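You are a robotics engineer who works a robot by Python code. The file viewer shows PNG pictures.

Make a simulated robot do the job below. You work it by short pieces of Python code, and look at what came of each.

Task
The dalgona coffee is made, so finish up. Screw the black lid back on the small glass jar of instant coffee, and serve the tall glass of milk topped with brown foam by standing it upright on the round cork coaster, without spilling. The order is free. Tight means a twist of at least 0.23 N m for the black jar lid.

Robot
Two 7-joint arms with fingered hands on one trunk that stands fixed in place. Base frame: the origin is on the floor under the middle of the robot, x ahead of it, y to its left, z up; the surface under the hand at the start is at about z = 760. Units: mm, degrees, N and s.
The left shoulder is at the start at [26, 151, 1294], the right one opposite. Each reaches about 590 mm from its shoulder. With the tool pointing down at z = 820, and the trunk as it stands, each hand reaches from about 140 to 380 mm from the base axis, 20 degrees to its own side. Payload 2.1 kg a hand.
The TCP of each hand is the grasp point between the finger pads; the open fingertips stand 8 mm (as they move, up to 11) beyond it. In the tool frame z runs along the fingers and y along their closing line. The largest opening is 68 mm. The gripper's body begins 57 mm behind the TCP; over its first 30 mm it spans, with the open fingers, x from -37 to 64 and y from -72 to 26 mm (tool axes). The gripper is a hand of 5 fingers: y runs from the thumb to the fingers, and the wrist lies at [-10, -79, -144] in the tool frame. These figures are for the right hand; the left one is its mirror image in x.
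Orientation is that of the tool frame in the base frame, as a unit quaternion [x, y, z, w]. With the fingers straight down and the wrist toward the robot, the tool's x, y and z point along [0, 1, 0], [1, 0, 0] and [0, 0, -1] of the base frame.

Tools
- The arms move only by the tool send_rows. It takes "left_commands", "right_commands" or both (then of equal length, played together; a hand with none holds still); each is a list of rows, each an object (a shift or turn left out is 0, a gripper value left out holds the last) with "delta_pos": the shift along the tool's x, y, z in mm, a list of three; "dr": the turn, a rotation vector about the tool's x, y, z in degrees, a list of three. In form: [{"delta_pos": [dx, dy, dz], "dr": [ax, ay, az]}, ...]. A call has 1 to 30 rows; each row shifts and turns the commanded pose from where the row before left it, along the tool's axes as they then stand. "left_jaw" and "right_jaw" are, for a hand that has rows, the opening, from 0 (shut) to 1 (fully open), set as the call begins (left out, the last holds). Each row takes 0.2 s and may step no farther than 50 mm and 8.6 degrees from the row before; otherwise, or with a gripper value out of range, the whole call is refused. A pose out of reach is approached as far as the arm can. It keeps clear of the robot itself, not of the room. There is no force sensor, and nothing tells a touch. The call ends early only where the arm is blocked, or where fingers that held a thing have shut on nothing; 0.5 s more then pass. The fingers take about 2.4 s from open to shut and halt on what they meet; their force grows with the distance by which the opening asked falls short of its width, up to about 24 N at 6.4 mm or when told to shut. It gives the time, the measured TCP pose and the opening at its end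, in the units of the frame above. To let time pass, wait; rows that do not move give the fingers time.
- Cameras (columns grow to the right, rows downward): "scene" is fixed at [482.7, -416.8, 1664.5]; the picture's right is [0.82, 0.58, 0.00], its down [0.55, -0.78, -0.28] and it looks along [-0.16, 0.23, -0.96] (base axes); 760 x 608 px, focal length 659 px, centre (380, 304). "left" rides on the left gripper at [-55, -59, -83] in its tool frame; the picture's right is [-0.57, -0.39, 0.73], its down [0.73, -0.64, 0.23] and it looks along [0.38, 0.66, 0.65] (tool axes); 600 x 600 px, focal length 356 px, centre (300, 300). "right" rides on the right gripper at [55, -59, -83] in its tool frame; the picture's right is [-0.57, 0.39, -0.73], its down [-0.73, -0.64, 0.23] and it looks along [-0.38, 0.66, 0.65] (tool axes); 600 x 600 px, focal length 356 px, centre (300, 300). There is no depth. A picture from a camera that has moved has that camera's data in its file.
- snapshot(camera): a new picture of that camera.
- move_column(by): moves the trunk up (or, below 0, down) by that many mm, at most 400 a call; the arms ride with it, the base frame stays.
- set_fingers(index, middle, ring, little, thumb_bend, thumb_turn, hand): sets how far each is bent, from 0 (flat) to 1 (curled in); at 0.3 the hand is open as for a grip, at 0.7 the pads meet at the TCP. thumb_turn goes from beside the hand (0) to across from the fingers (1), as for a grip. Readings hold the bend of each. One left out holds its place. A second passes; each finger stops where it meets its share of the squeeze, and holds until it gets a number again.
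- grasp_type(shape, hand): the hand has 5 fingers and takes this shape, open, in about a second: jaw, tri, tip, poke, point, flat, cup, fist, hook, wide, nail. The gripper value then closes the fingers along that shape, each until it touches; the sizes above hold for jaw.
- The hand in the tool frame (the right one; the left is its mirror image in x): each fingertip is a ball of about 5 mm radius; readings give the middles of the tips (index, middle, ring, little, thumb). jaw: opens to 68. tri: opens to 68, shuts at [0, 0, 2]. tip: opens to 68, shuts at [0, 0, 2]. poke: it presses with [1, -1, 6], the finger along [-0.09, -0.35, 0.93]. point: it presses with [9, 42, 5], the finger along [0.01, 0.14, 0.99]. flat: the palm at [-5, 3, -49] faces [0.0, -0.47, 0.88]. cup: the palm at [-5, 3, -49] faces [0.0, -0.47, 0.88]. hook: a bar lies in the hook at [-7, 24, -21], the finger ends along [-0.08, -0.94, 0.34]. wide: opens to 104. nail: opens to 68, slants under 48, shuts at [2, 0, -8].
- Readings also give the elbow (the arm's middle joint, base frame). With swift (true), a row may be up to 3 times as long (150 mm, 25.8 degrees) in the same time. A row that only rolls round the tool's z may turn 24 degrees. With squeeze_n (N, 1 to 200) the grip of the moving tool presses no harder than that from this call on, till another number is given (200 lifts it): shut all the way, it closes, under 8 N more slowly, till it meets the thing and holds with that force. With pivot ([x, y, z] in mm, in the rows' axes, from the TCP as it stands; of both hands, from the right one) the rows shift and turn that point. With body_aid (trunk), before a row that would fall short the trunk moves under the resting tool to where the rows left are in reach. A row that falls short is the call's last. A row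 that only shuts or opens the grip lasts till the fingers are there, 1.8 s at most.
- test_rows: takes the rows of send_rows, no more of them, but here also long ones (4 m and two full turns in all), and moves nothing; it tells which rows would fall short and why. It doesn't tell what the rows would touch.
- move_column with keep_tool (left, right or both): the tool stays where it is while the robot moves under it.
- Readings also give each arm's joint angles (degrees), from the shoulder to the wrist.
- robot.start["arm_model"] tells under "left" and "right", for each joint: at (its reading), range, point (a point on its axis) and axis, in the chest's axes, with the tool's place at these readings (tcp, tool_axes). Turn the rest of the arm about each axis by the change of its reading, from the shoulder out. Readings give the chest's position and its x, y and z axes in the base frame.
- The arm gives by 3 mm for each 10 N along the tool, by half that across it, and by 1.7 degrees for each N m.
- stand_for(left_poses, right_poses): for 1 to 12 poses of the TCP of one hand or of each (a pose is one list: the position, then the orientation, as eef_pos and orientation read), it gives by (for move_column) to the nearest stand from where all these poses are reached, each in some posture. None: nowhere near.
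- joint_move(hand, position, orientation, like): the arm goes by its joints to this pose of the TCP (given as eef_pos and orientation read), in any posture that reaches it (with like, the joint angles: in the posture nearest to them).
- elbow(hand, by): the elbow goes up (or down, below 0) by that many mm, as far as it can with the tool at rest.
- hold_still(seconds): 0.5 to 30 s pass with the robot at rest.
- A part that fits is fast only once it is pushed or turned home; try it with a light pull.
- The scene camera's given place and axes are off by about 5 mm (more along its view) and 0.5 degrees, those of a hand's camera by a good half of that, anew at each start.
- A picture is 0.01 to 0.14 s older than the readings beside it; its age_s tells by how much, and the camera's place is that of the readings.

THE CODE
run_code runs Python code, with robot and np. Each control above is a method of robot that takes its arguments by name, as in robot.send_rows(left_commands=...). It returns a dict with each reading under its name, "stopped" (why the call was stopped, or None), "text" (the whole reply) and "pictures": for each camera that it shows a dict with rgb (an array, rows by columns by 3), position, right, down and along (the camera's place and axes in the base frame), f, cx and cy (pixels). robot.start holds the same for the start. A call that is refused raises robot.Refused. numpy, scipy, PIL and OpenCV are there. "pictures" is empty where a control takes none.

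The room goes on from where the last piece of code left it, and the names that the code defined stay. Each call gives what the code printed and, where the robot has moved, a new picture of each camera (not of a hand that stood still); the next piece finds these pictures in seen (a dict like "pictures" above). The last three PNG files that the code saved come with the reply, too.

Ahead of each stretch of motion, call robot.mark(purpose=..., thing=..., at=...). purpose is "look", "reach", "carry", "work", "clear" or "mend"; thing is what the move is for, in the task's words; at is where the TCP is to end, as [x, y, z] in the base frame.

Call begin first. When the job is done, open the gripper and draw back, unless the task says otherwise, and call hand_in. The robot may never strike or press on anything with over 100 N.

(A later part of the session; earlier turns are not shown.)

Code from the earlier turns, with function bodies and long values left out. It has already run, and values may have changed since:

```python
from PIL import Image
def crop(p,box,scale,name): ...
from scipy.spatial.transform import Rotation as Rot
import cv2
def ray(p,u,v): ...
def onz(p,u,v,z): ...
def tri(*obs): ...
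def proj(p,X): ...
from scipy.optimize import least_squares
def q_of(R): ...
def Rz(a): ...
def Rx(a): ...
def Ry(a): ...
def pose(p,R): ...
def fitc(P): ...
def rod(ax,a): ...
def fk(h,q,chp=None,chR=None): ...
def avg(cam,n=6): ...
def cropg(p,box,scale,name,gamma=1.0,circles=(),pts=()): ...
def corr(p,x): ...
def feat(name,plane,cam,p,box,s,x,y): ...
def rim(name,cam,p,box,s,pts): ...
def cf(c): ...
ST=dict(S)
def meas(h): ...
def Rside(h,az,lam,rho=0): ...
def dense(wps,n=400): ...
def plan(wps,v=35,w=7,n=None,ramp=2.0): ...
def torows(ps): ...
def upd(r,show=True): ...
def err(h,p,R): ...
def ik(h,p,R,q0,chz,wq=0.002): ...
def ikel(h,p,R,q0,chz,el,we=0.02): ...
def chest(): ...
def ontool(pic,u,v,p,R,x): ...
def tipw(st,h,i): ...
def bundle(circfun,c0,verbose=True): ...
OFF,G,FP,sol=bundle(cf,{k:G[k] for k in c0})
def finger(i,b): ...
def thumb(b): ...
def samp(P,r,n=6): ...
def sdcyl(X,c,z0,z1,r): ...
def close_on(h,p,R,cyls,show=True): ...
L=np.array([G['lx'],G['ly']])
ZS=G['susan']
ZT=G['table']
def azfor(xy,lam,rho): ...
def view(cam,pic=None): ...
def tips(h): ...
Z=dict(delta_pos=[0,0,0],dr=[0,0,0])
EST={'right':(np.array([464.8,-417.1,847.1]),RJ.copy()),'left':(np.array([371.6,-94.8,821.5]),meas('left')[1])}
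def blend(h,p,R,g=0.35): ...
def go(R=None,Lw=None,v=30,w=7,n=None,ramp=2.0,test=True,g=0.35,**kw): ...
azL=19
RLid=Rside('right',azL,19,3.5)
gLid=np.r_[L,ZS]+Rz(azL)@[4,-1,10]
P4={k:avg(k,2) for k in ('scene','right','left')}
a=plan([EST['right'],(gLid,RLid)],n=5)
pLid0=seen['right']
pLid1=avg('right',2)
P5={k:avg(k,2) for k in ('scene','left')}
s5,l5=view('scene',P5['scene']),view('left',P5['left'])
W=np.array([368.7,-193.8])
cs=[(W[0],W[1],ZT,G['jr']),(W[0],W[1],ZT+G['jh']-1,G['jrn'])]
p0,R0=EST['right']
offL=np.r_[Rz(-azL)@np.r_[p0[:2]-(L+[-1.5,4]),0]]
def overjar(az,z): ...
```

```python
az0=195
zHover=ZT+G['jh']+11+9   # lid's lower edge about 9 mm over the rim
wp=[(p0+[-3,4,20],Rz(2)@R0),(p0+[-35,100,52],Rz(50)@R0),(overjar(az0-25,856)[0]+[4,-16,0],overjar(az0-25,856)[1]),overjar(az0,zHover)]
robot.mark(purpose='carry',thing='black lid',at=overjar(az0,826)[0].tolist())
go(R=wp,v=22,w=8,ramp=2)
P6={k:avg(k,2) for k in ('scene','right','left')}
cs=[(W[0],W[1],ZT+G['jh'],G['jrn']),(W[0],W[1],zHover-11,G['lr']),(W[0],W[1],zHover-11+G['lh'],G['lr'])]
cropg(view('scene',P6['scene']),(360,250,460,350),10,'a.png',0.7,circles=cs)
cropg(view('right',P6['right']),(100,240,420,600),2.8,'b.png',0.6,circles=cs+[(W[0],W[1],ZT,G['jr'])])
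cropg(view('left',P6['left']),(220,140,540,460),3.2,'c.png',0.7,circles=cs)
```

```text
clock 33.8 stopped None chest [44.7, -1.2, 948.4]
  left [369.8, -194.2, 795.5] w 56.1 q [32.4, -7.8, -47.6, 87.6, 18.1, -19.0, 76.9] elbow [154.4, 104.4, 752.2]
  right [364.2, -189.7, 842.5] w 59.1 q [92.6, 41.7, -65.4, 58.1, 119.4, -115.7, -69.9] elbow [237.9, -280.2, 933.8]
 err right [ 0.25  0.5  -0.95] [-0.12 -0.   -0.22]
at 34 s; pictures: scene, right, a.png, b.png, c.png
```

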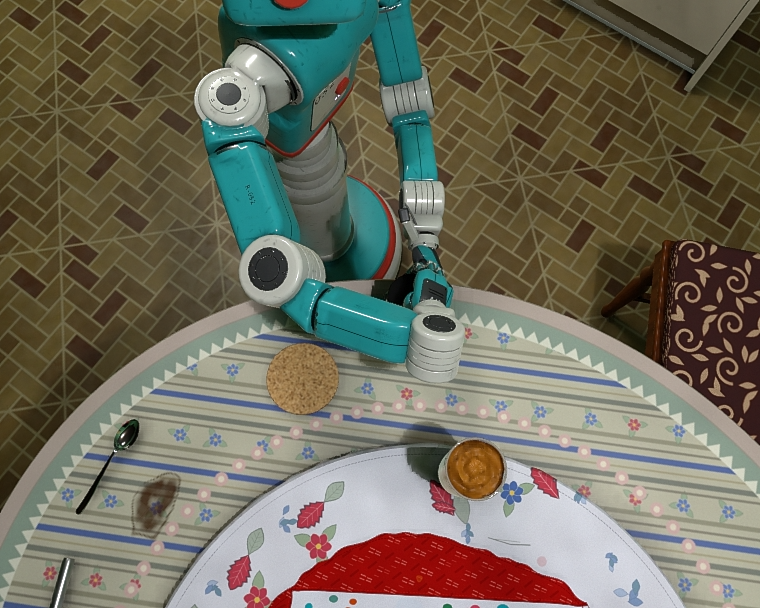

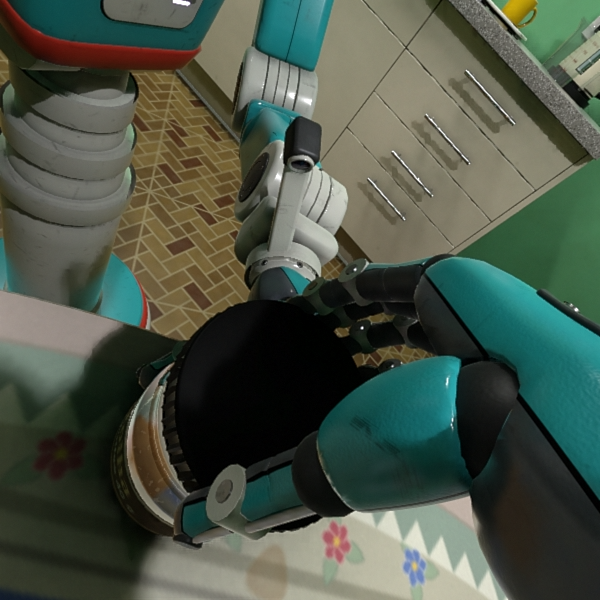

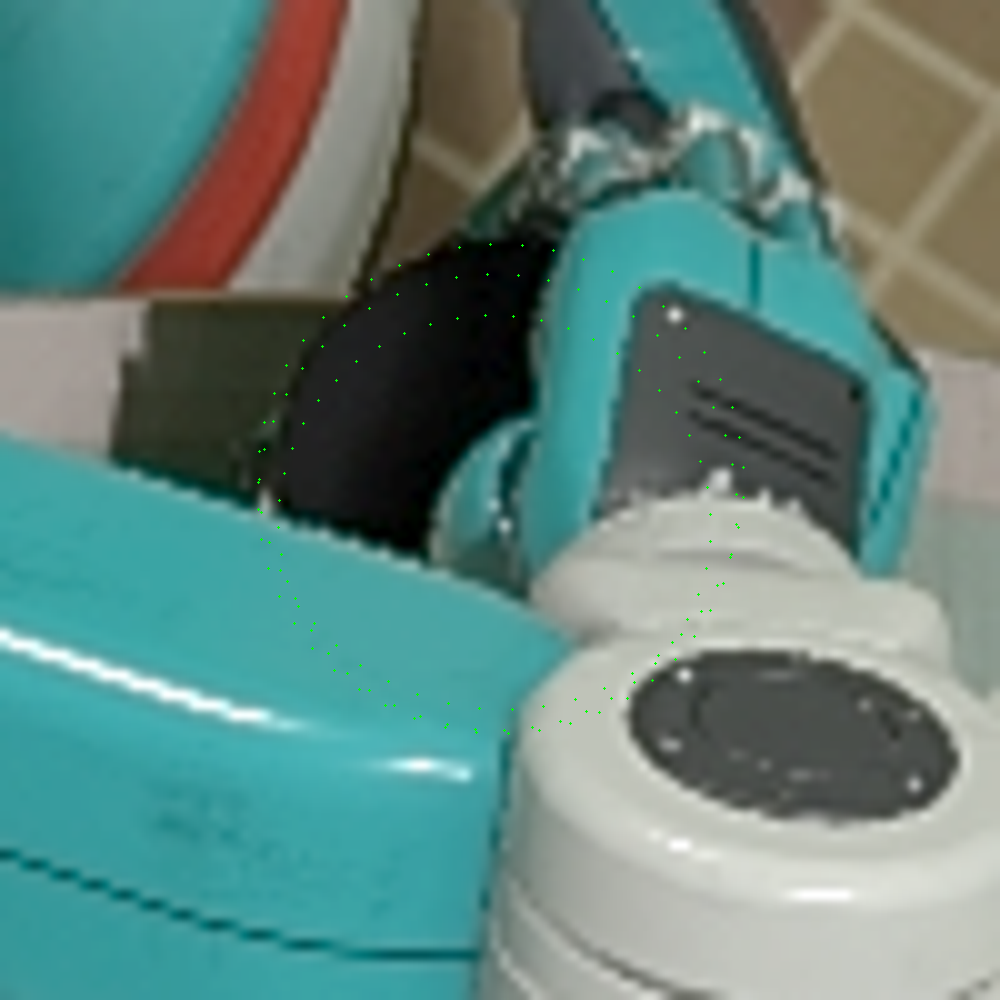

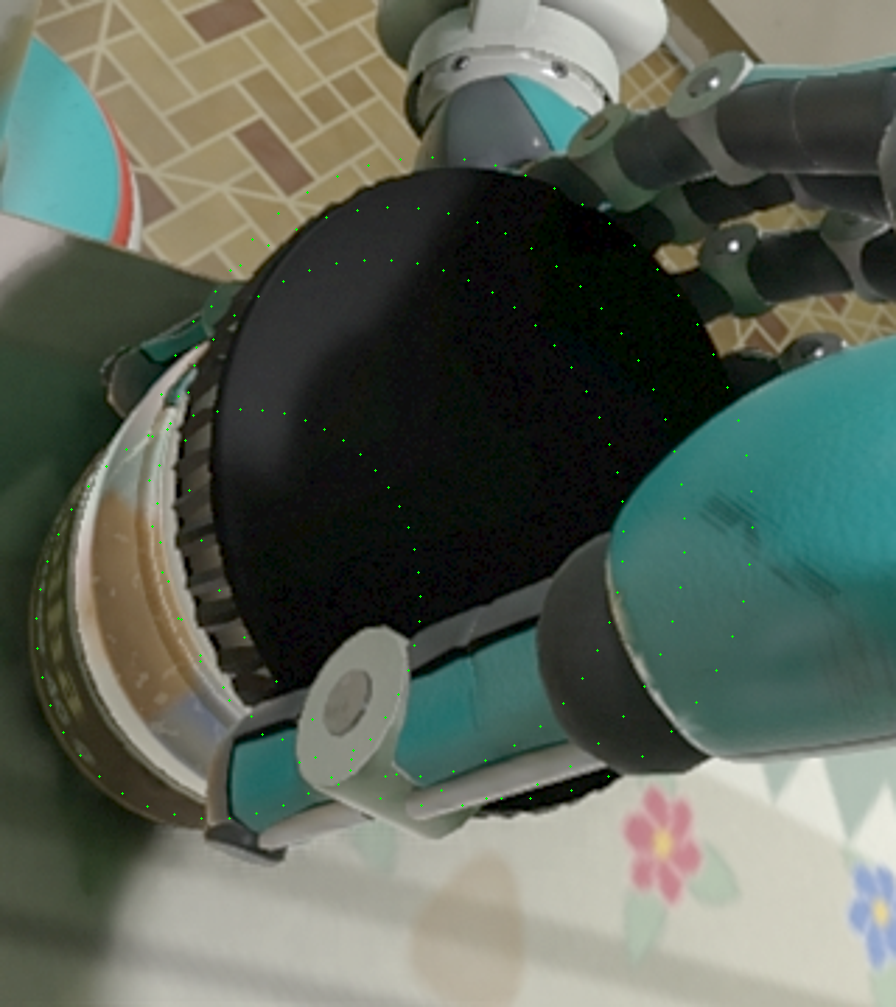

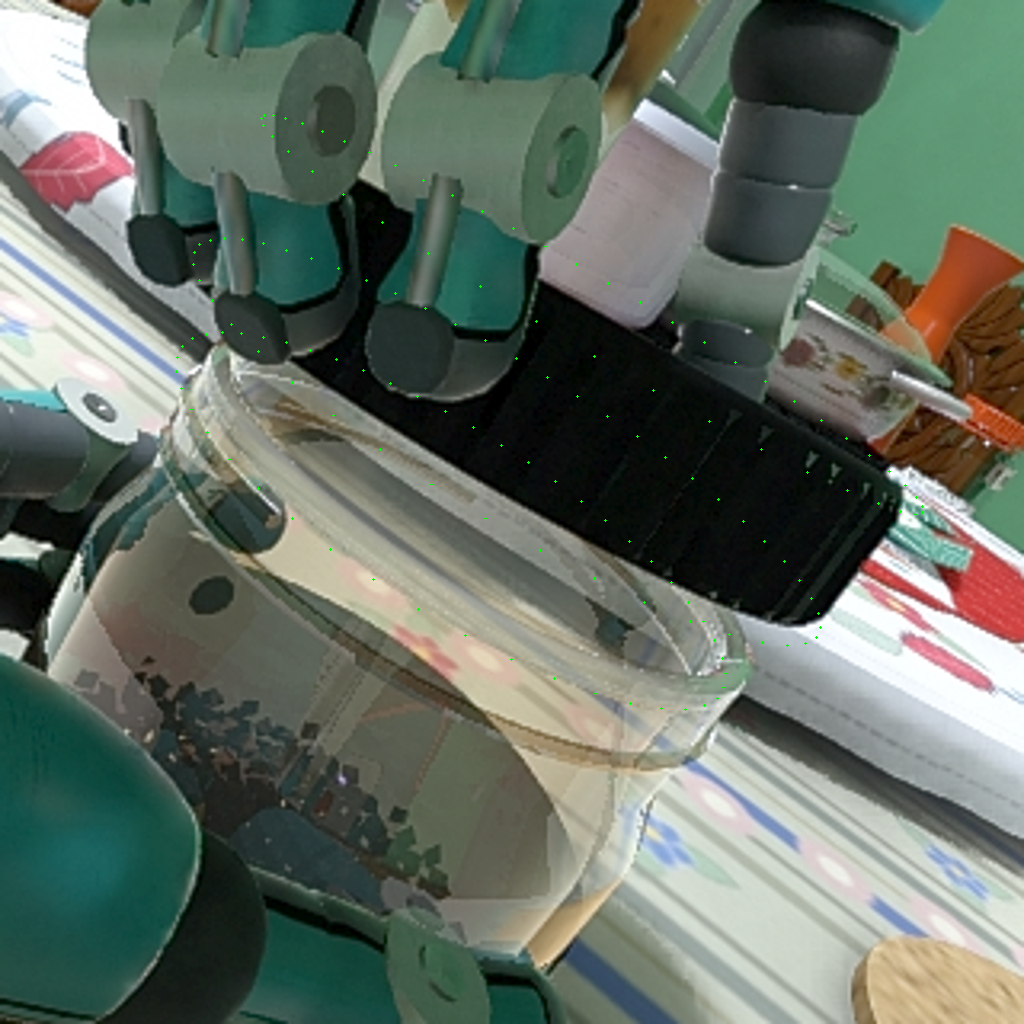

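```python
def cylpts(c,tilt,prof,n=120):
    t=np.linspace(0,2*np.pi,n,endpoint=False);R=Rot.from_rotvec(np.radians([tilt[0],tilt[1],0])).as_matrix()
    return np.concatenate([np.stack([r*np.cos(t),r*np.sin(t),h+0*t],1)@R.T+c for h,r in prof])
from scipy.spatial import ConvexHull
def sil(p,X,uv):
    E=ConvexHull(proj(p,X)).equations;return (np.asarray(uv)@E[:,:2].T+E[:,2]).max(1)
def px(box,s,pts): return np.array(box[:2])+np.array(pts,float)/s
OB=[('lid','scene',P6['scene'],px((360,250),10,[(278,480),(282,420),(305,360),(345,310),(400,268),(470,243),(530,236)])),
    ('lid','right',P6['right'],px((100,240),2.8,[(450,167),(380,181),(300,227),(245,283),(200,360),(178,450),(176,520),(195,620),(235,700),(500,816),(560,806),(610,779),(680,290),(720,365),(520,177)])),
    ('lid','left',P6['left'],px((220,140),3.2,[(360,182),(400,205),(545,281),(630,326),(770,400),(860,452),(902,500),(870,552),(832,606),(790,626),(720,603),(620,556),(500,493),(400,430),(300,364)])),
    ('rim','scene',P5['scene'],px((370,265),12,[(470,198),(728,440),(470,692),(213,445),(655,272),(655,620),(288,272),(288,620)])),
    ('jar','scene',P5['scene'],px((370,265),12,[(460,843),(330,806),(590,803),(240,722)])),
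    ('rim','left',P6['left'],px((190,220),3.2,[(305,95),(350,71),(450,92),(560,143),(680,220),(790,320),(848,405),(820,438),(700,425),(560,363),(420,280),(335,195)])),
    ('jar','left',P6['left'],px((190,220),3.2,[(60,765),(130,858),(230,922),(340,947),(440,932)])),
    ('jar','right',P6['right'],px((100,240),2.8,[(30,620),(45,540),(85,470),(42,715),(90,785),(160,824)])),
    ('rim','right',P6['right'],px((100,240),2.8,[(158,480),(165,420),(168,570),(195,650),(228,705)]))]
def fitrel(OB,lid0,jar0):
    def model(x):
        return dict(lid=cylpts(x[:3],x[3:5],[(0,x[10]),(x[11]-1,x[10]),(x[11],x[10]-1)]),
            rim=cylpts(x[5:8],x[8:10],[(x[13],x[12]-1.2),(x[13]-1.2,x[12])]),jar=cylpts(x[5:8],x[8:10],[(0,x[14]-2),(2.5,x[14]),(45,x[14])]))
    def pic(x,cam,p):
        e=OFF[cam].copy()
        if cam!='scene': e=e+x[15:21] if cam=='right' else e+x[21:27]
        return corr(p,e)
    x0=np.r_[lid0,0,0,jar0,0,0,31.5,12.4,28.7,64.5,31.3,np.zeros(12)]
    sg=np.r_[[50]*3,10,10,50,50,1,.5,.5,.4,.7,.4,1,.7,[1.2]*3,[.2]*3,[1.5]*3,[.2]*3]
    def f(x):
        m=model(x);return np.r_[np.concatenate([sil(pic(x,c,p),m[n],uv)/(0.4 if c=='scene' else 1.0) for n,c,p,uv in OB]),(x-x0)/sg]
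    s=least_squares(f,x0,loss='soft_l1',f_scale=2);x=s.x;C=np.linalg.inv(s.jac.T@s.jac)
    print('rms',np.sqrt(np.mean(s.fun**2)),'lid',x[:5],'jar',x[5:10],'sizes',x[10:15],'cams',x[15:]);print('sd',np.sqrt(np.diag(C))[:10])
    return x,model,pic
xf,model,picf=fitrel(OB,np.r_[W,zHover-11],np.r_[W,ZT])
mouth=xf[5:8]+Rot.from_rotvec(np.radians([xf[8],xf[9],0])).apply([0,0,xf[13]]);print('mouth',mouth,'lid bottom - mouth',xf[:3]-mouth)
m=model(xf)
def croppts(p,box,scale,name,gamma,X):
    cropg(p,box,scale,name,gamma);a=np.array(Image.open(name))
    for uv in proj(p,X): cv2.circle(a,(int(round((uv[0]-box[0])*scale)),int(round((uv[1]-box[1])*scale))),1,(0,255,0),-1)
    Image.fromarray(a).save(name)
X=np.concatenate([m['lid'],m['rim'],m['jar']])[::3]
croppts(picf(xf,'right',P6['right']),(100,240,420,600),2.8,'b.png',0.6,X)
croppts(picf(xf,'left',P6['left']),(200,150,560,530),2.8,'c.png',0.7,X)
```

```text
rms 0.8938197289415355 lid [ 369.53 -190.86  830.43    3.51    5.68] jar [ 368.13 -194.09  760.16   -0.46    0.25] sizes [31.81 12.61 28.63 64.79 30.83] cams [-0.21 -0.94  0.86  0.    0.07 -0.12 -1.42 -0.18 -0.   -0.11 -0.15  0.11]
sd [0.3  0.42 0.88 0.59 0.72 0.31 0.42 0.84 0.25 0.24]
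mouth [ 368.41 -193.57  824.94] lid bottom - mouth [1.12 2.71 5.49]
at 34 s; pictures: b.png, c.png
```

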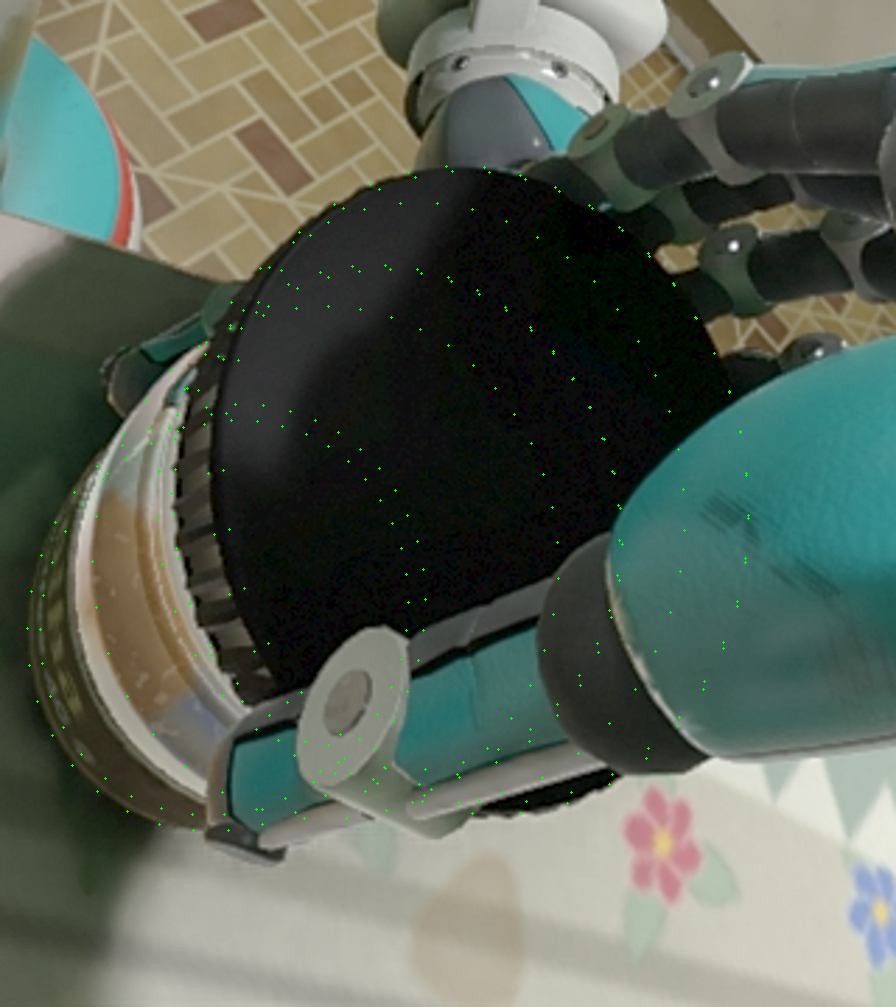

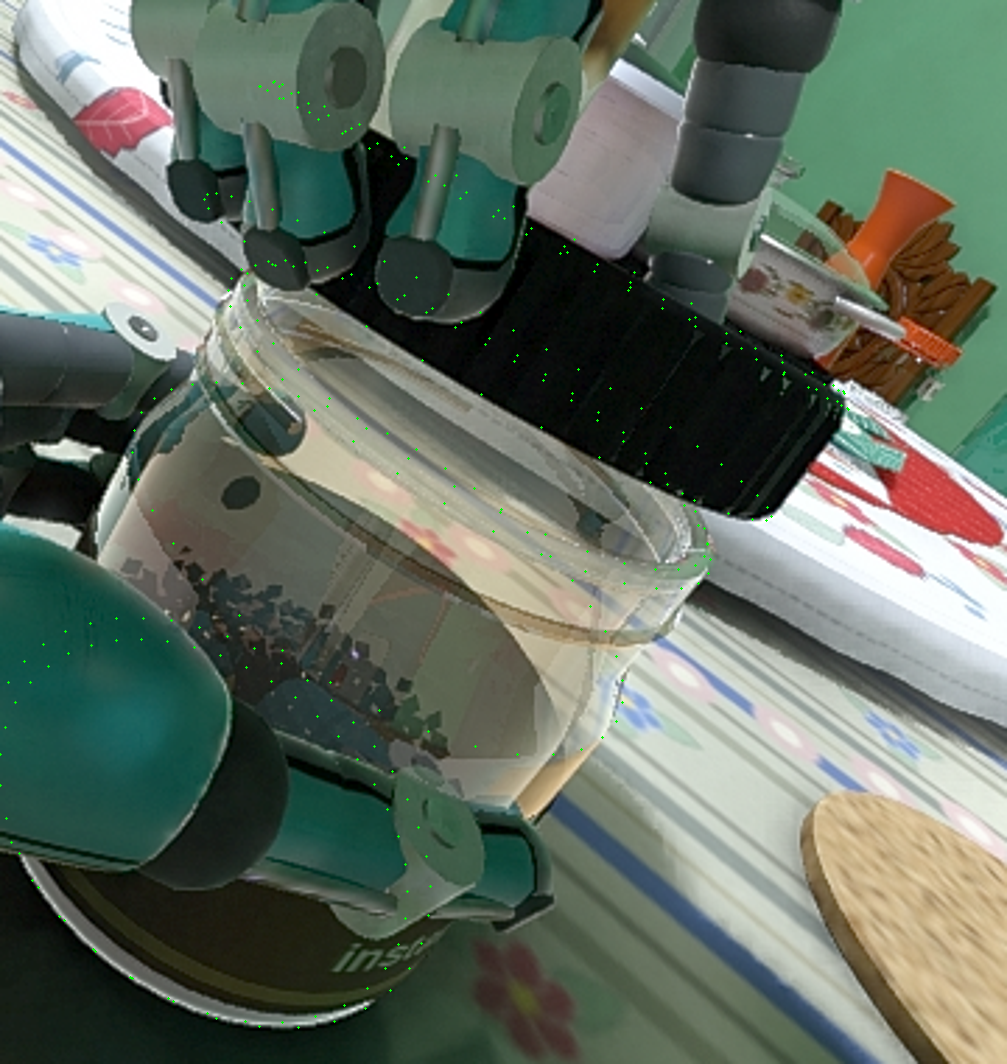

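```python
from scipy.ndimage import map_coordinates
def edgepts(p,X,rng=7,thr=55,step=3):
    uv=proj(p,X);H=uv[ConvexHull(uv).vertices];H=np.r_[H,H[:1]]
    s=np.r_[0,np.cumsum(np.linalg.norm(np.diff(H,axis=0),axis=1))];c=H.mean(0);g=p['rgb'].astype(float).max(2);out=[]
    at=lambda t:np.array([np.interp(t%s[-1],s,H[:,0]),np.interp(t%s[-1],s,H[:,1])])
    for t in np.arange(0,s[-1],step):
        a=at(t);d=at(t+2)-at(t-2);n=np.array([d[1],-d[0]]);n/=np.linalg.norm(n)
        if n@(a-c)<0:n=-n
        k=np.arange(-rng,rng,.2);v=map_coordinates(g,[a[1]+k*n[1]-.5,a[0]+k*n[0]-.5],order=1)
        lo=np.median(v[:12])
        if lo>thr or v.max()<lo+45: continue
        i=np.argmax(v>lo+40)
        if i<8 or i>len(k)-12: continue
        hi=v[i+4:i+11].mean();j=np.argmax(v>(lo+hi)/2);out.append(a+k[j]*n)
    return np.array(out)
prof=[(0,31.6),(11.4,31.6),(12.5,30.6)]
def nothand(uv): return uv[~(((uv[:,0]>283)&(uv[:,1]<335))|((uv[:,1]>483)&(uv[:,1]<525))|((uv[:,0]>280)&(uv[:,1]>362)&(uv[:,1]<520))|((uv[:,1]>=525)&(uv[:,0]<272)))]
def fit1(p,c,tilt):
    x=np.r_[c,tilt]
    for it in range(3):
        uv=nothand(edgepts(p,cylpts(x[:3],x[3:],prof),rng=12 if it==0 else 6,thr=45))
        s=least_squares(lambda x:sil(p,cylpts(x[:3],x[3:],prof),uv),x,loss='cauchy',f_scale=.7);x=s.x
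    print(len(uv),x,'rms',np.sqrt(np.median(s.fun**2)),np.sqrt(np.diag(np.linalg.inv(s.jac.T@s.jac)))*.5);return x,uv
fit1(view('right',P4['right']),np.r_[L,ZS],[0,0])
fit1(view('right',pLid0),np.r_[L,ZS],[0,0])
fit1(view('right',pLid1),np.r_[L+[-1.5,4],ZS],[0,0])
_,uvr=fit1(view('right',P6['right']),xf[:3],xf[3:5])
uvl=edgepts(picf(xf,'left',P6['left']),m['lid'],thr=30,step=5)
uvs=edgepts(picf(xf,'scene',P6['scene']),m['lid'],rng=4,thr=30,step=3)
print(len(uvr),len(uvl),len(uvs))
OB2=[OB[0],('lid','right',P6['right'],uvr[::3]),('lid','left',P6['left'],uvl)]+OB[3:]
xf,model,picf=fitrel(OB2,xf[:3],np.r_[W,ZT]);m=model(xf)
mouth=xf[5:8]+Rot.from_rotvec(np.radians([xf[8],xf[9],0])).apply([0,0,xf[13]]);print('mouth',mouth,'lid bottom - mouth',xf[:3]-mouth)
croppts(picf(xf,'left',P6['left']),(270,170,520,380),4,'c.png',0.4,m['lid'][::2])
```

```text
90 [ 455.71 -484.04  788.15   -3.72   -0.04] rms 0.2142366847471669 [0.2  0.42 0.87 1.31 0.61]
95 [ 453.94 -482.95  791.17    0.63   -1.02] rms 0.4110737044970847 [0.19 0.49 0.77 1.12 0.44]
88 [ 452.8  -481.66  788.19   -5.44   -0.38] rms 0.2544214679164069 [0.19 0.43 0.74 1.33 0.55]
84 [ 370.68 -192.4   832.24    3.18    2.1 ] rms 0.373523826365611 [0.07 0.11 0.18 0.59 0.63]
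84 65 2
rms 1.0422698896311426 lid [ 369.43 -190.83  830.49    3.57    6.08] jar [ 368.21 -194.16  760.47   -0.4     0.26] sizes [31.75 12.8  28.68 64.83 30.77] cams [-0.69 -0.71  1.55 -0.03  0.1  -0.17 -1.4  -0.65  0.05 -0.14 -0.14  0.04]
sd [0.27 0.34 0.85 0.37 0.46 0.31 0.43 0.9  0.25 0.25]
mouth [ 368.5  -193.71  825.3 ] lid bottom - mouth [0.92 2.89 5.19]
at 34 s; pictures: c.png
```

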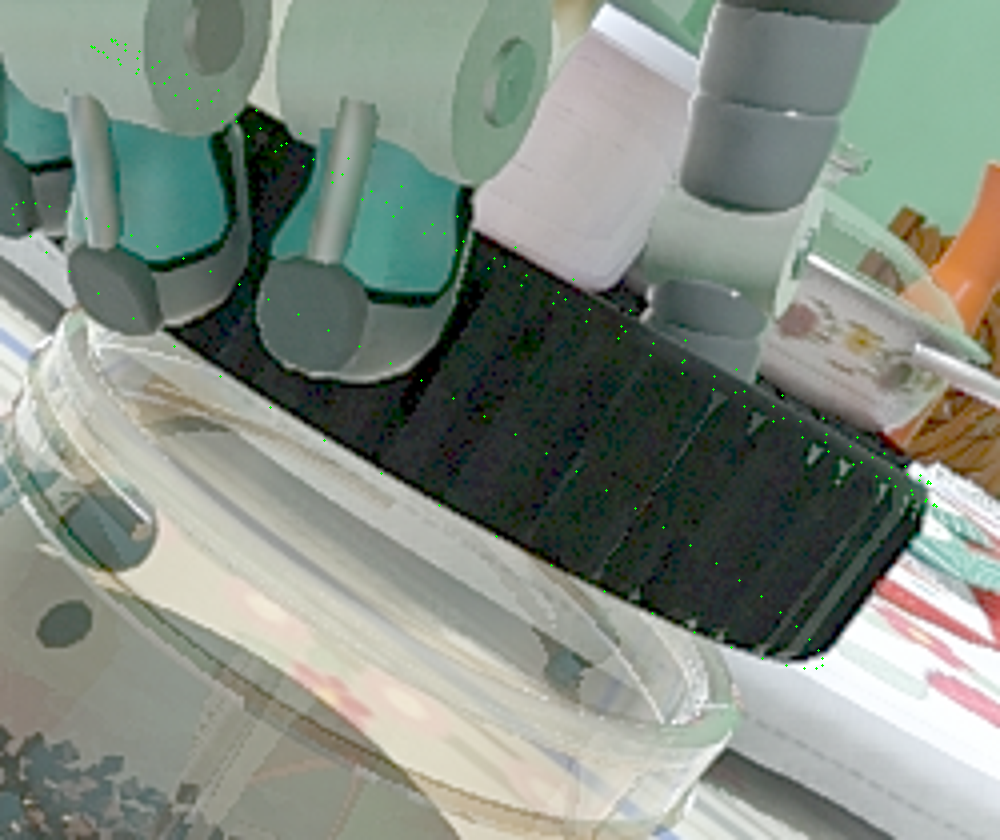

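```python
p,R=EST['right']
dR=Rot.from_rotvec(np.radians([-3.8,-5.6,0])).as_matrix()
lidc=xf[:3].copy();tgt=mouth+[0,0,1.0]
LID_T=R.T@(lidc-p)   # lid bottom centre in the tool frame
R2=dR@R;p2=tgt-R2@LID_T
go(R=[(p2,R2)],n=4,g=0.2)
P7={k:avg(k,2) for k in ('scene','right','left')}
X=cylpts(tgt,[-.3,.3],[(0,31.7),(11.7,31.7),(12.7,30.7)],60)
croppts(picf(xf,'scene',P7['scene']),(360,250,460,350),10,'a.png',0.6,X)
croppts(picf(xf,'right',P7['right']),(100,240,420,600),2.8,'b.png',0.6,np.r_[X,m['jar'][::3]])
croppts(picf(xf,'left',P7['left']),(220,160,520,420),3.5,'c.png',0.5,X)
```

```text
clock 35.4 stopped None chest [44.6, -1.3, 948.5]
  left [369.8, -194.2, 795.5] w 56.1 q [32.4, -7.8, -47.6, 87.6, 18.1, -19.0, 77.0] elbow [154.4, 104.4, 752.2]
  right [361.8, -190.3, 836.6] w 59.5 q [94.2, 46.7, -70.1, 68.8, 118.8, -108.6, -68.8] elbow [226.4, -293.7, 937.4]
 err right [-0.11  1.8  -1.66] [-0.18  0.05  0.02]
at 35 s; pictures: scene, right, a.png, b.png, c.png
```

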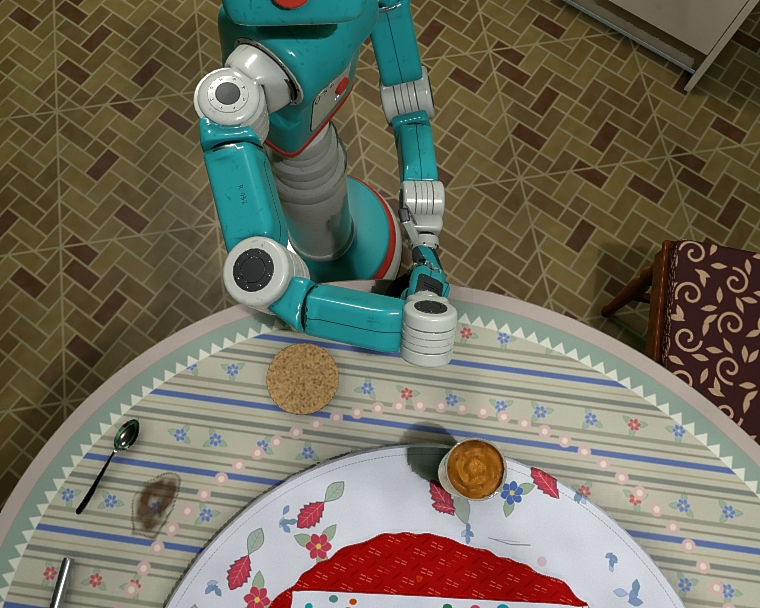

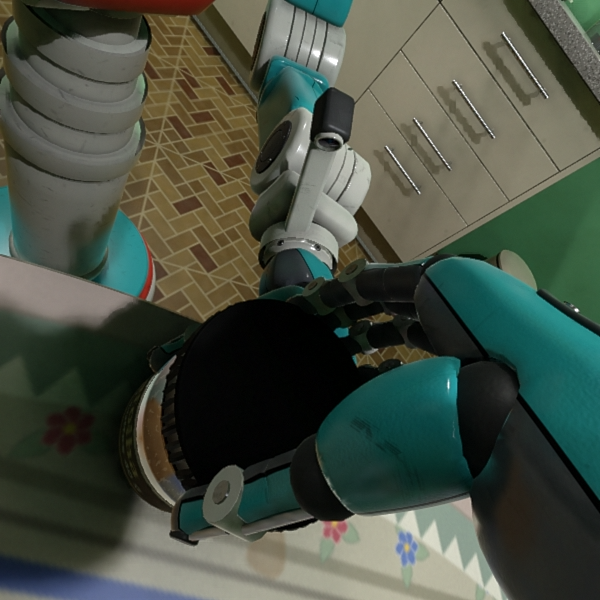

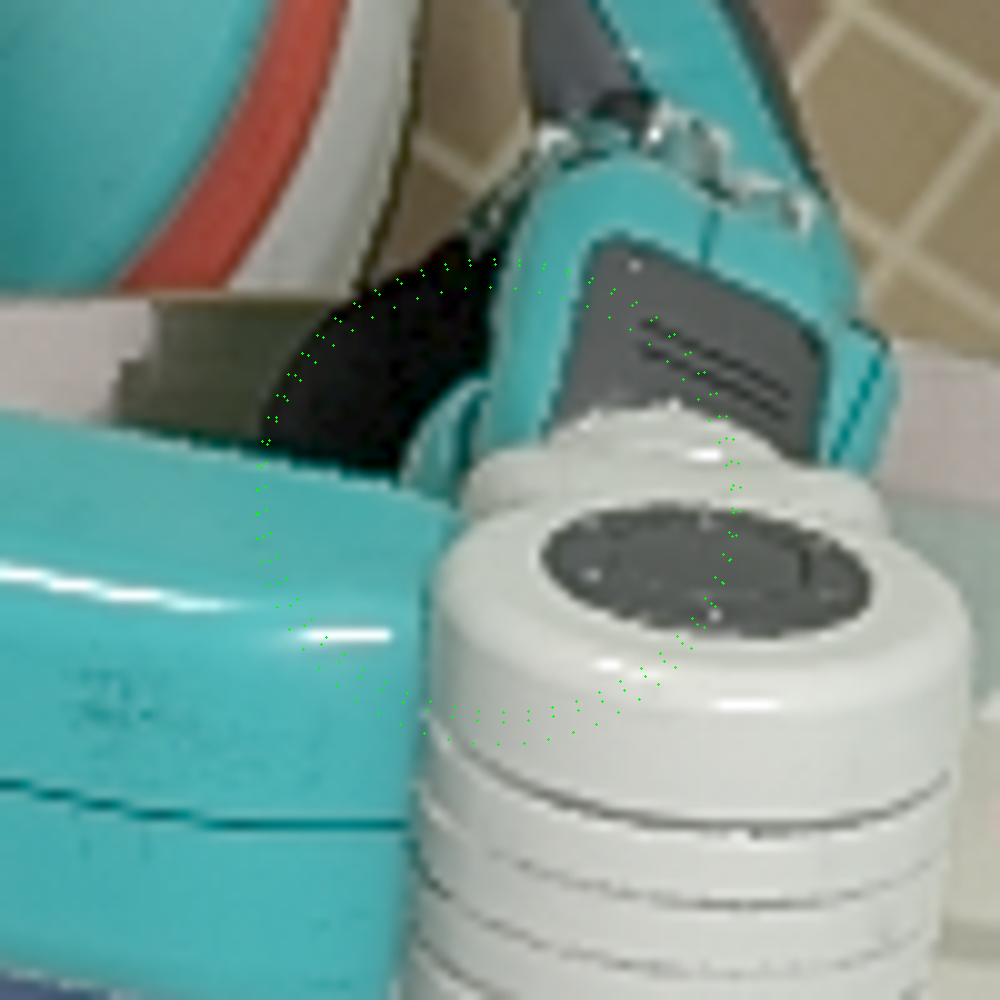

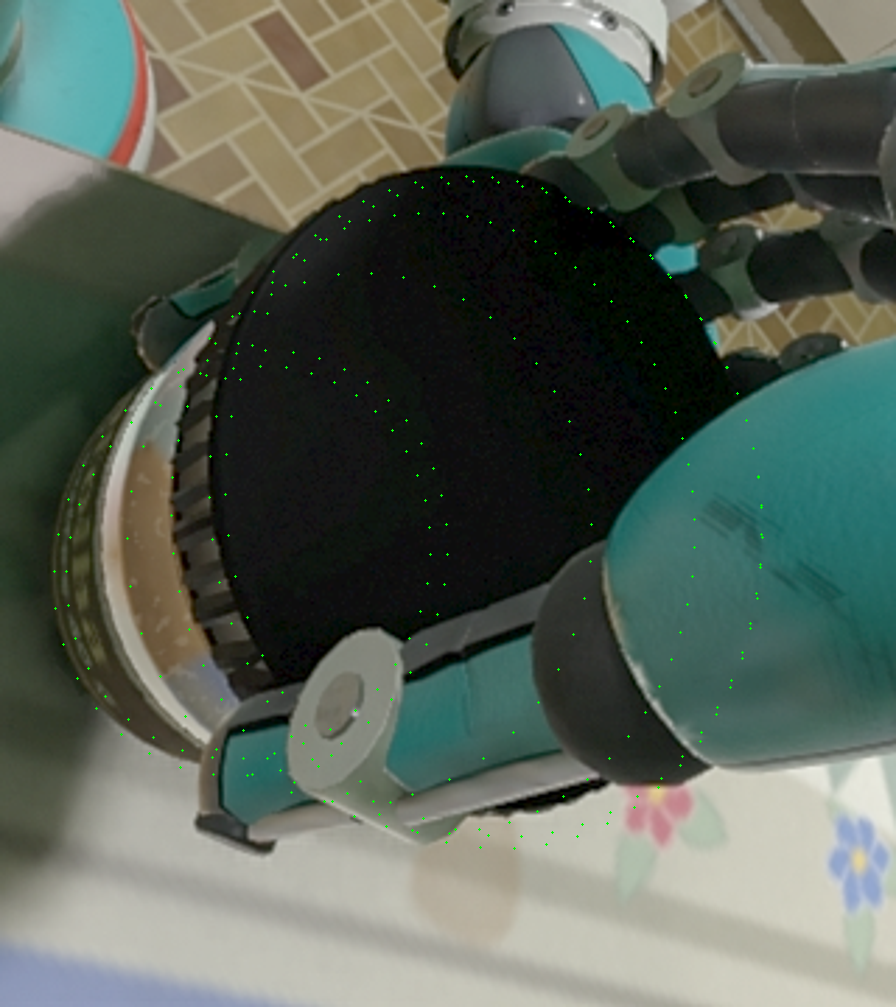

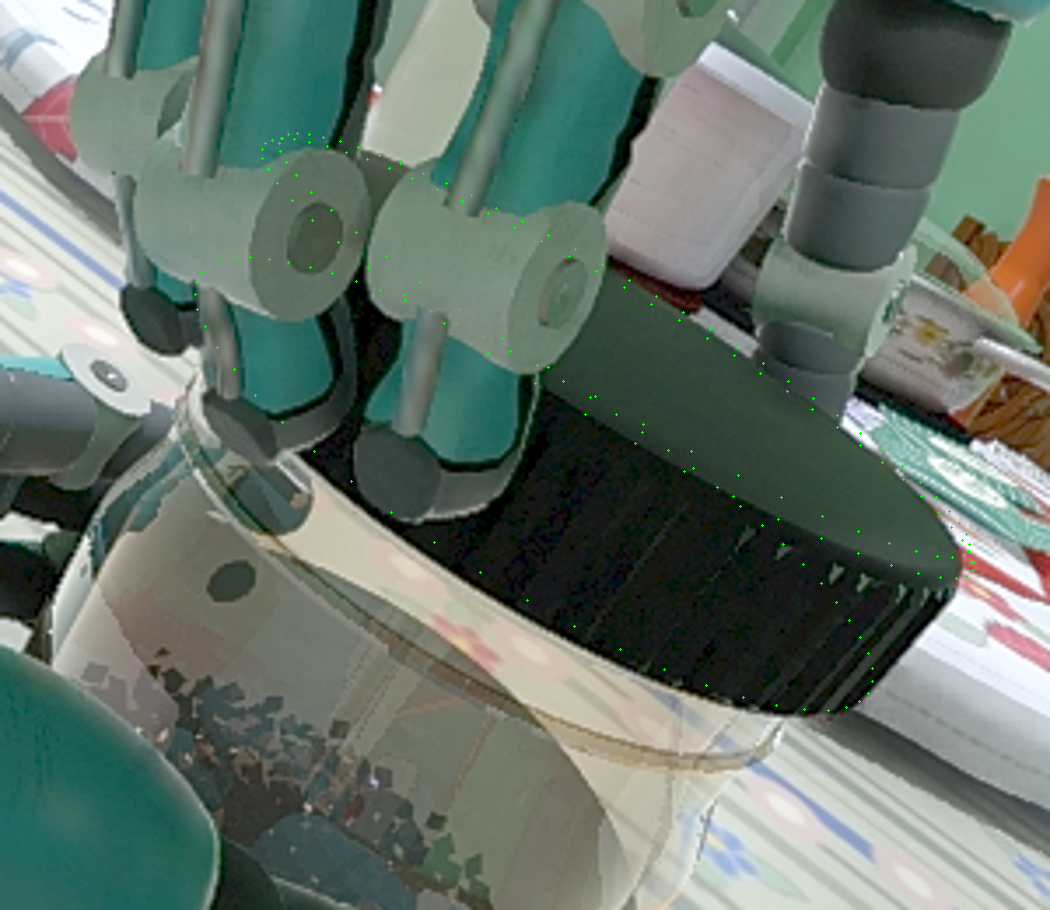

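```python
X=cylpts(tgt+[-1,2,0],[0,0],prof)
uvr=nothand(edgepts(picf(xf,'right',P7['right']),X,rng=9,thr=45))
OB3=[('lid','scene',P7['scene'],px((360,250),10,[(258,430),(272,375),(310,320),(365,277),(420,251),(460,240)])),
     ('lid','right',P7['right'],uvr[::3]),
     ('lid','left',P7['left'],px((220,160),3.5,[(370,150),(620,268),(700,316),(840,425),(910,490),(962,565),(905,658),(855,708),(800,716),(700,695),(600,652),(500,597),(400,528),(310,460)])),
     ('jar','right',P7['right'],px((100,240),2.8,[(52,570),(65,490),(110,410),(62,650),(110,722),(170,758)]))]+OB[3:7]
xf,model,picf=fitrel(OB3,tgt,np.r_[W,ZT]);m=model(xf)
mouth=xf[5:8]+Rot.from_rotvec(np.radians([xf[8],xf[9],0])).apply([0,0,xf[13]]);print('mouth',mouth,'lid bottom - mouth',xf[:3]-mouth)
for n,c,p,uv in OB3: print(n,c,sil(picf(xf,c,p),m[n],uv).round(1))
```

```text
rms 0.8373326461451204 lid [ 367.38 -191.83  826.74   -0.46   -1.52] jar [ 367.79 -193.94  759.83   -0.4     0.41] sizes [32.13 11.58 28.66 64.94 30.92] cams [ 0.34 -1.34  0.28 -0.09  0.05 -0.15 -1.26  0.01 -0.55 -0.15 -0.21  0.17]
sd [0.36 0.45 0.88 0.52 0.46 0.32 0.43 0.82 0.28 0.25]
mouth [ 368.26 -193.49  824.76] lid bottom - mouth [-0.88  1.66  1.97]
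lid scene [-0.1  0.3  0.3  0.1  0.2  0.5]
lid right [-0.1  0.4 -0.8 -0.5  0.2 -0.4 -0.9  0.6  0.5  0.3 -0.7 -0.4 -0.5 -0.5
 -0.1  0.1  1.  -0.3  0.9 -0.5 -0.   0.3  0.4 -0.4  0.9]
lid left [-1.5  0.7  1.4 -0.3 -0.8 -0.2  0.7 -0.  -0.6  0.1  0.   0.  -0.5  0.4]
jar right [-0.7  0.6  2.4  0.3 -0.1 -0.5]
rim scene [-0.2 -0.1  0.2  0.  -0.   0.1 -0.4  0.4]
jar scene [ 0.2 -0.5  0.2 -0.9]
rim left [-2.7  0.8  1.2  0.9  0.3 -1.   2.5 -1.4 -0.6  0.1  2.7  0.9]
jar left [-0.7  1.   0.5 -0.7 -0.1]
at 35 s; pictures: none, as the robot has not moved
```

```python
p,R=EST['right']
LID_T=R.T@(xf[:3]-p)
R2=Rot.from_rotvec(np.radians([0,1.2,0])).as_matrix()@R
t1=mouth+[0.1,-0.2,0.8];t2=mouth+[0.1,-0.2,-7.5]
go(R=[(t1-R2@LID_T,R2),(t2-R2@LID_T,R2)],n=6,g=0.0)
def lidcheck(t,tag=''):
    P={k:avg(k,2) for k in ('scene','right','left')}
    X=cylpts(t,[-.3,.3],[(0,31.9),(11.2,31.9),(12.1,30.9)],60)
    croppts(picf(xf,'scene',P['scene']),(360,250,460,350),8,'a.png',0.6,X)
    croppts(picf(xf,'right',P['right']),(100,240,420,600),2.4,'b.png',0.6,np.r_[X,m['jar'][::3]])
    croppts(picf(xf,'left',P['left']),(190,170,530,530),3,'c.png',0.5,np.r_[X,m['jar'][:240:3]])
    return P
P8=lidcheck(t2)
```

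```text
clock 37.6 stopped None chest [44.6, -1.0, 948.5]
  left [370.1, -194.5, 795.1] w 56.5 q [32.5, -7.9, -47.6, 87.3, 18.1, -18.9, 76.9] elbow [155.5, 100.5, 756.3]
  right [363.0, -191.9, 828.2] w 60.2 q [93.0, 46.0, -70.3, 66.5, 118.3, -109.0, -70.7] elbow [226.4, -290.7, 931.4]
 err right [-0.1   1.7  -0.36] [ 0.07 -0.19 -0.03]
at 38 s; pictures: scene, right, a.png, b.png, c.png
```

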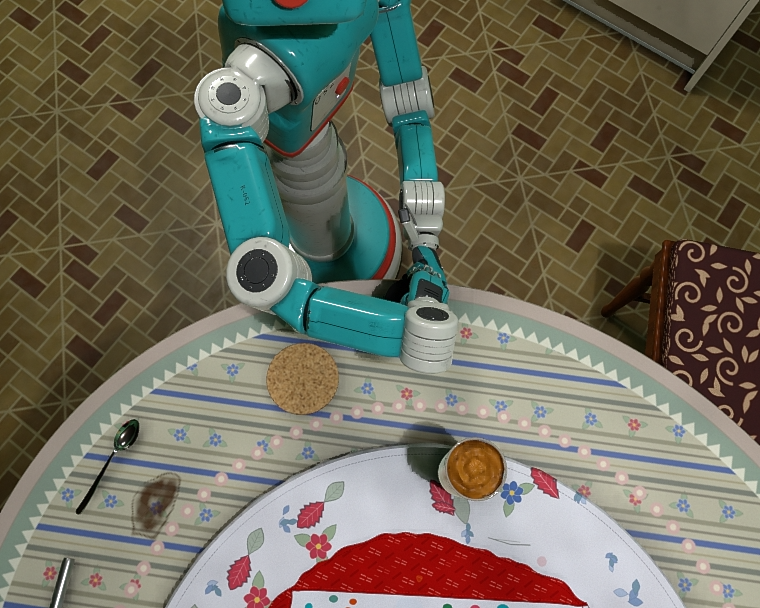

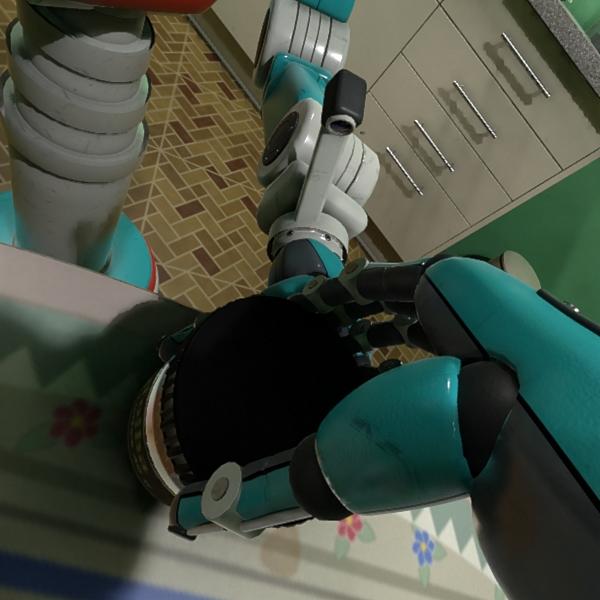

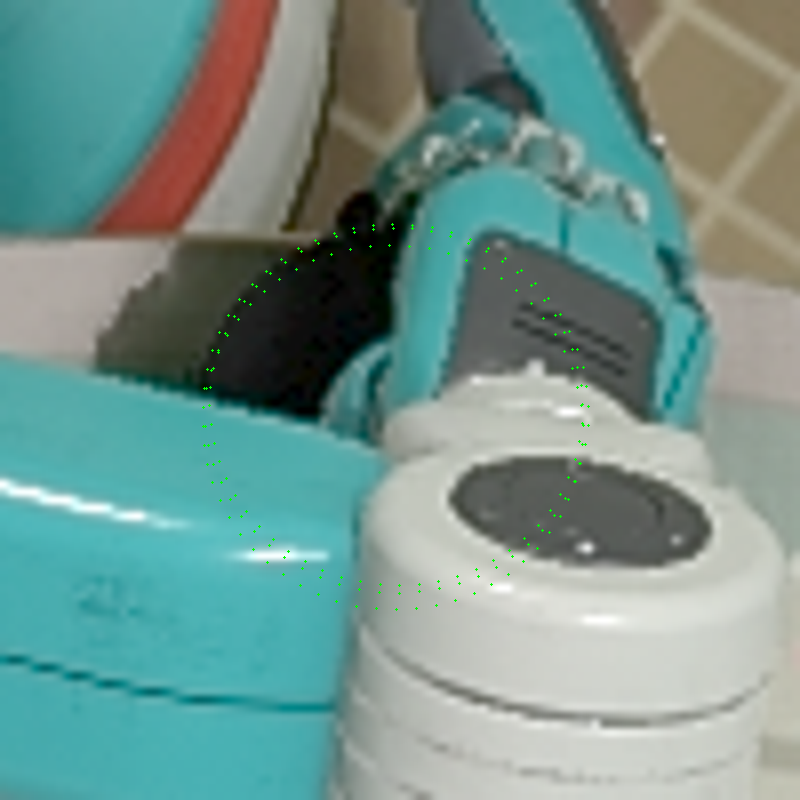

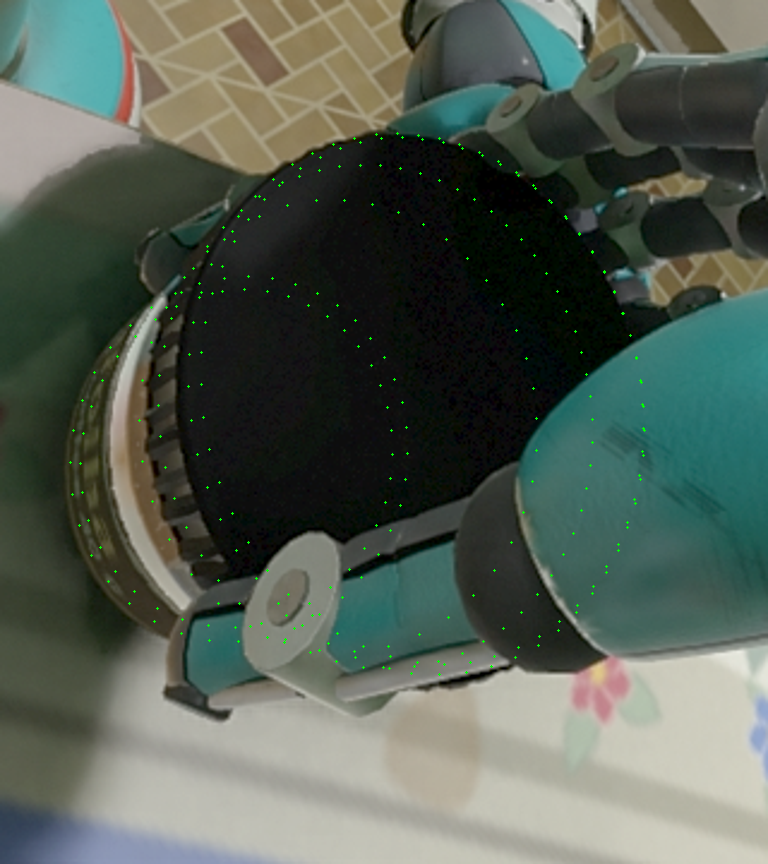

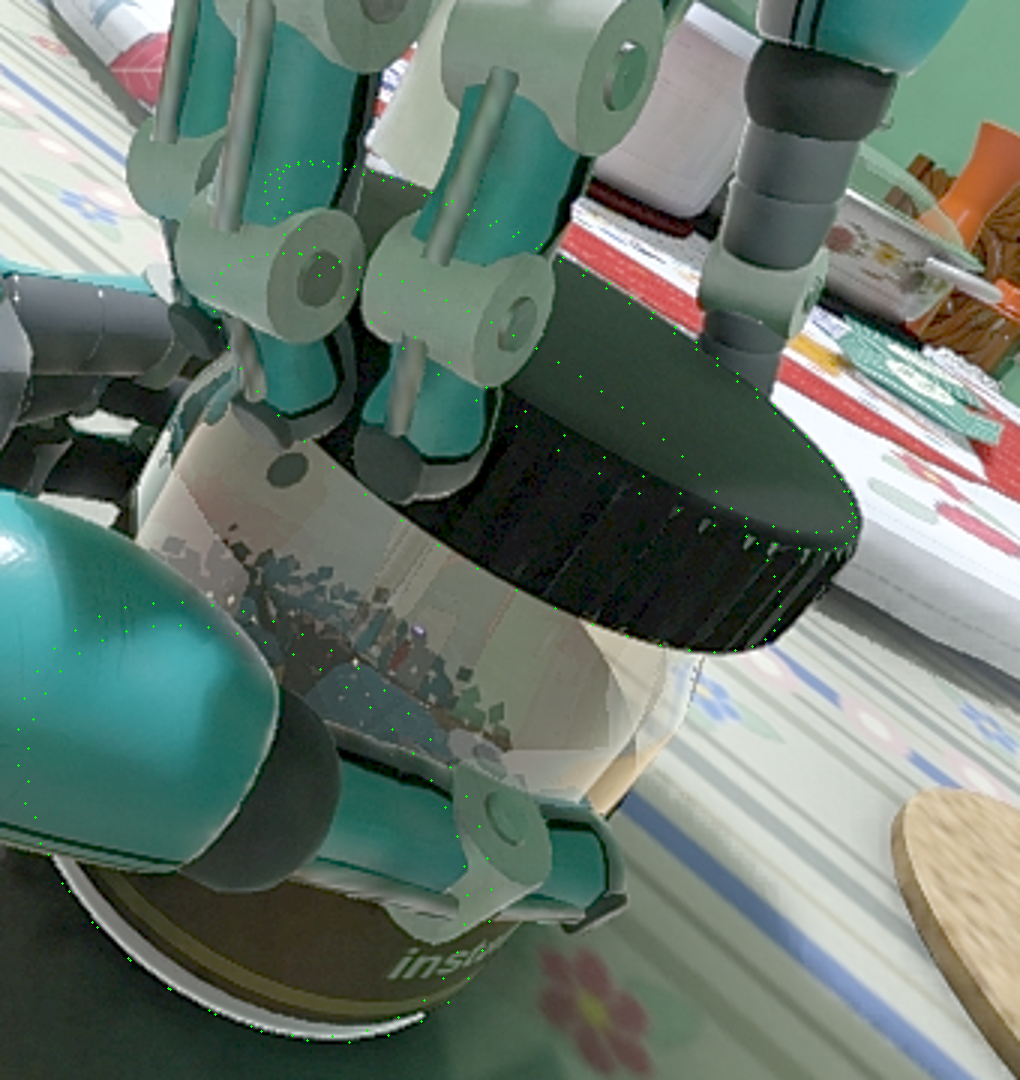

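```python
EST['right']=(np.array([362.6,-192.0,828.3]),EST['right'][1])
AX=np.array([368.3,-193.5,0])
def arc(p,R,ang,dz=0,k=12):
    return [(AX+Rz(a)@(p-AX)+[0,0,dz*a/ang],Rz(a)@R) for a in np.linspace(0,ang,k+1)[1:]]
wp=arc(*EST['right'],-180,-1.5)
robot.mark(purpose='work',thing='black lid',at=wp[-1][0].tolist())
go(R=wp,v=20,w=8.2,ramp=1.5,squeeze_n=12)
print(ST['right_bend'],ST['left_bend'])
P9=lidcheck(t2+[0,0,-1.5])
```

```text
clock 43.0 stopped None chest [43.4, -1.7, 949.3]
  left [369.7, -193.9, 795.4] w 57.0 q [32.6, -7.6, -47.9, 87.1, 18.5, -18.4, 76.9] elbow [158.1, 102.2, 753.8]
  right [374.8, -197.5, 826.0] w 58.5 q [99.1, 54.0, -83.7, 122.9, 57.6, -114.1, 140.0] elbow [207.6, -316.0, 947.3]
 err right [ 0.8 -2.5 -0.8] [-0.08  0.07  0.19]
[0.43, 0.41, 0.42, 0.5, 0.26, 0.98] [0.4, 0.41, 0.41, 0.44, 0.34, 0.98]
at 43 s; pictures: scene, right, a.png, b.png, c.png
```

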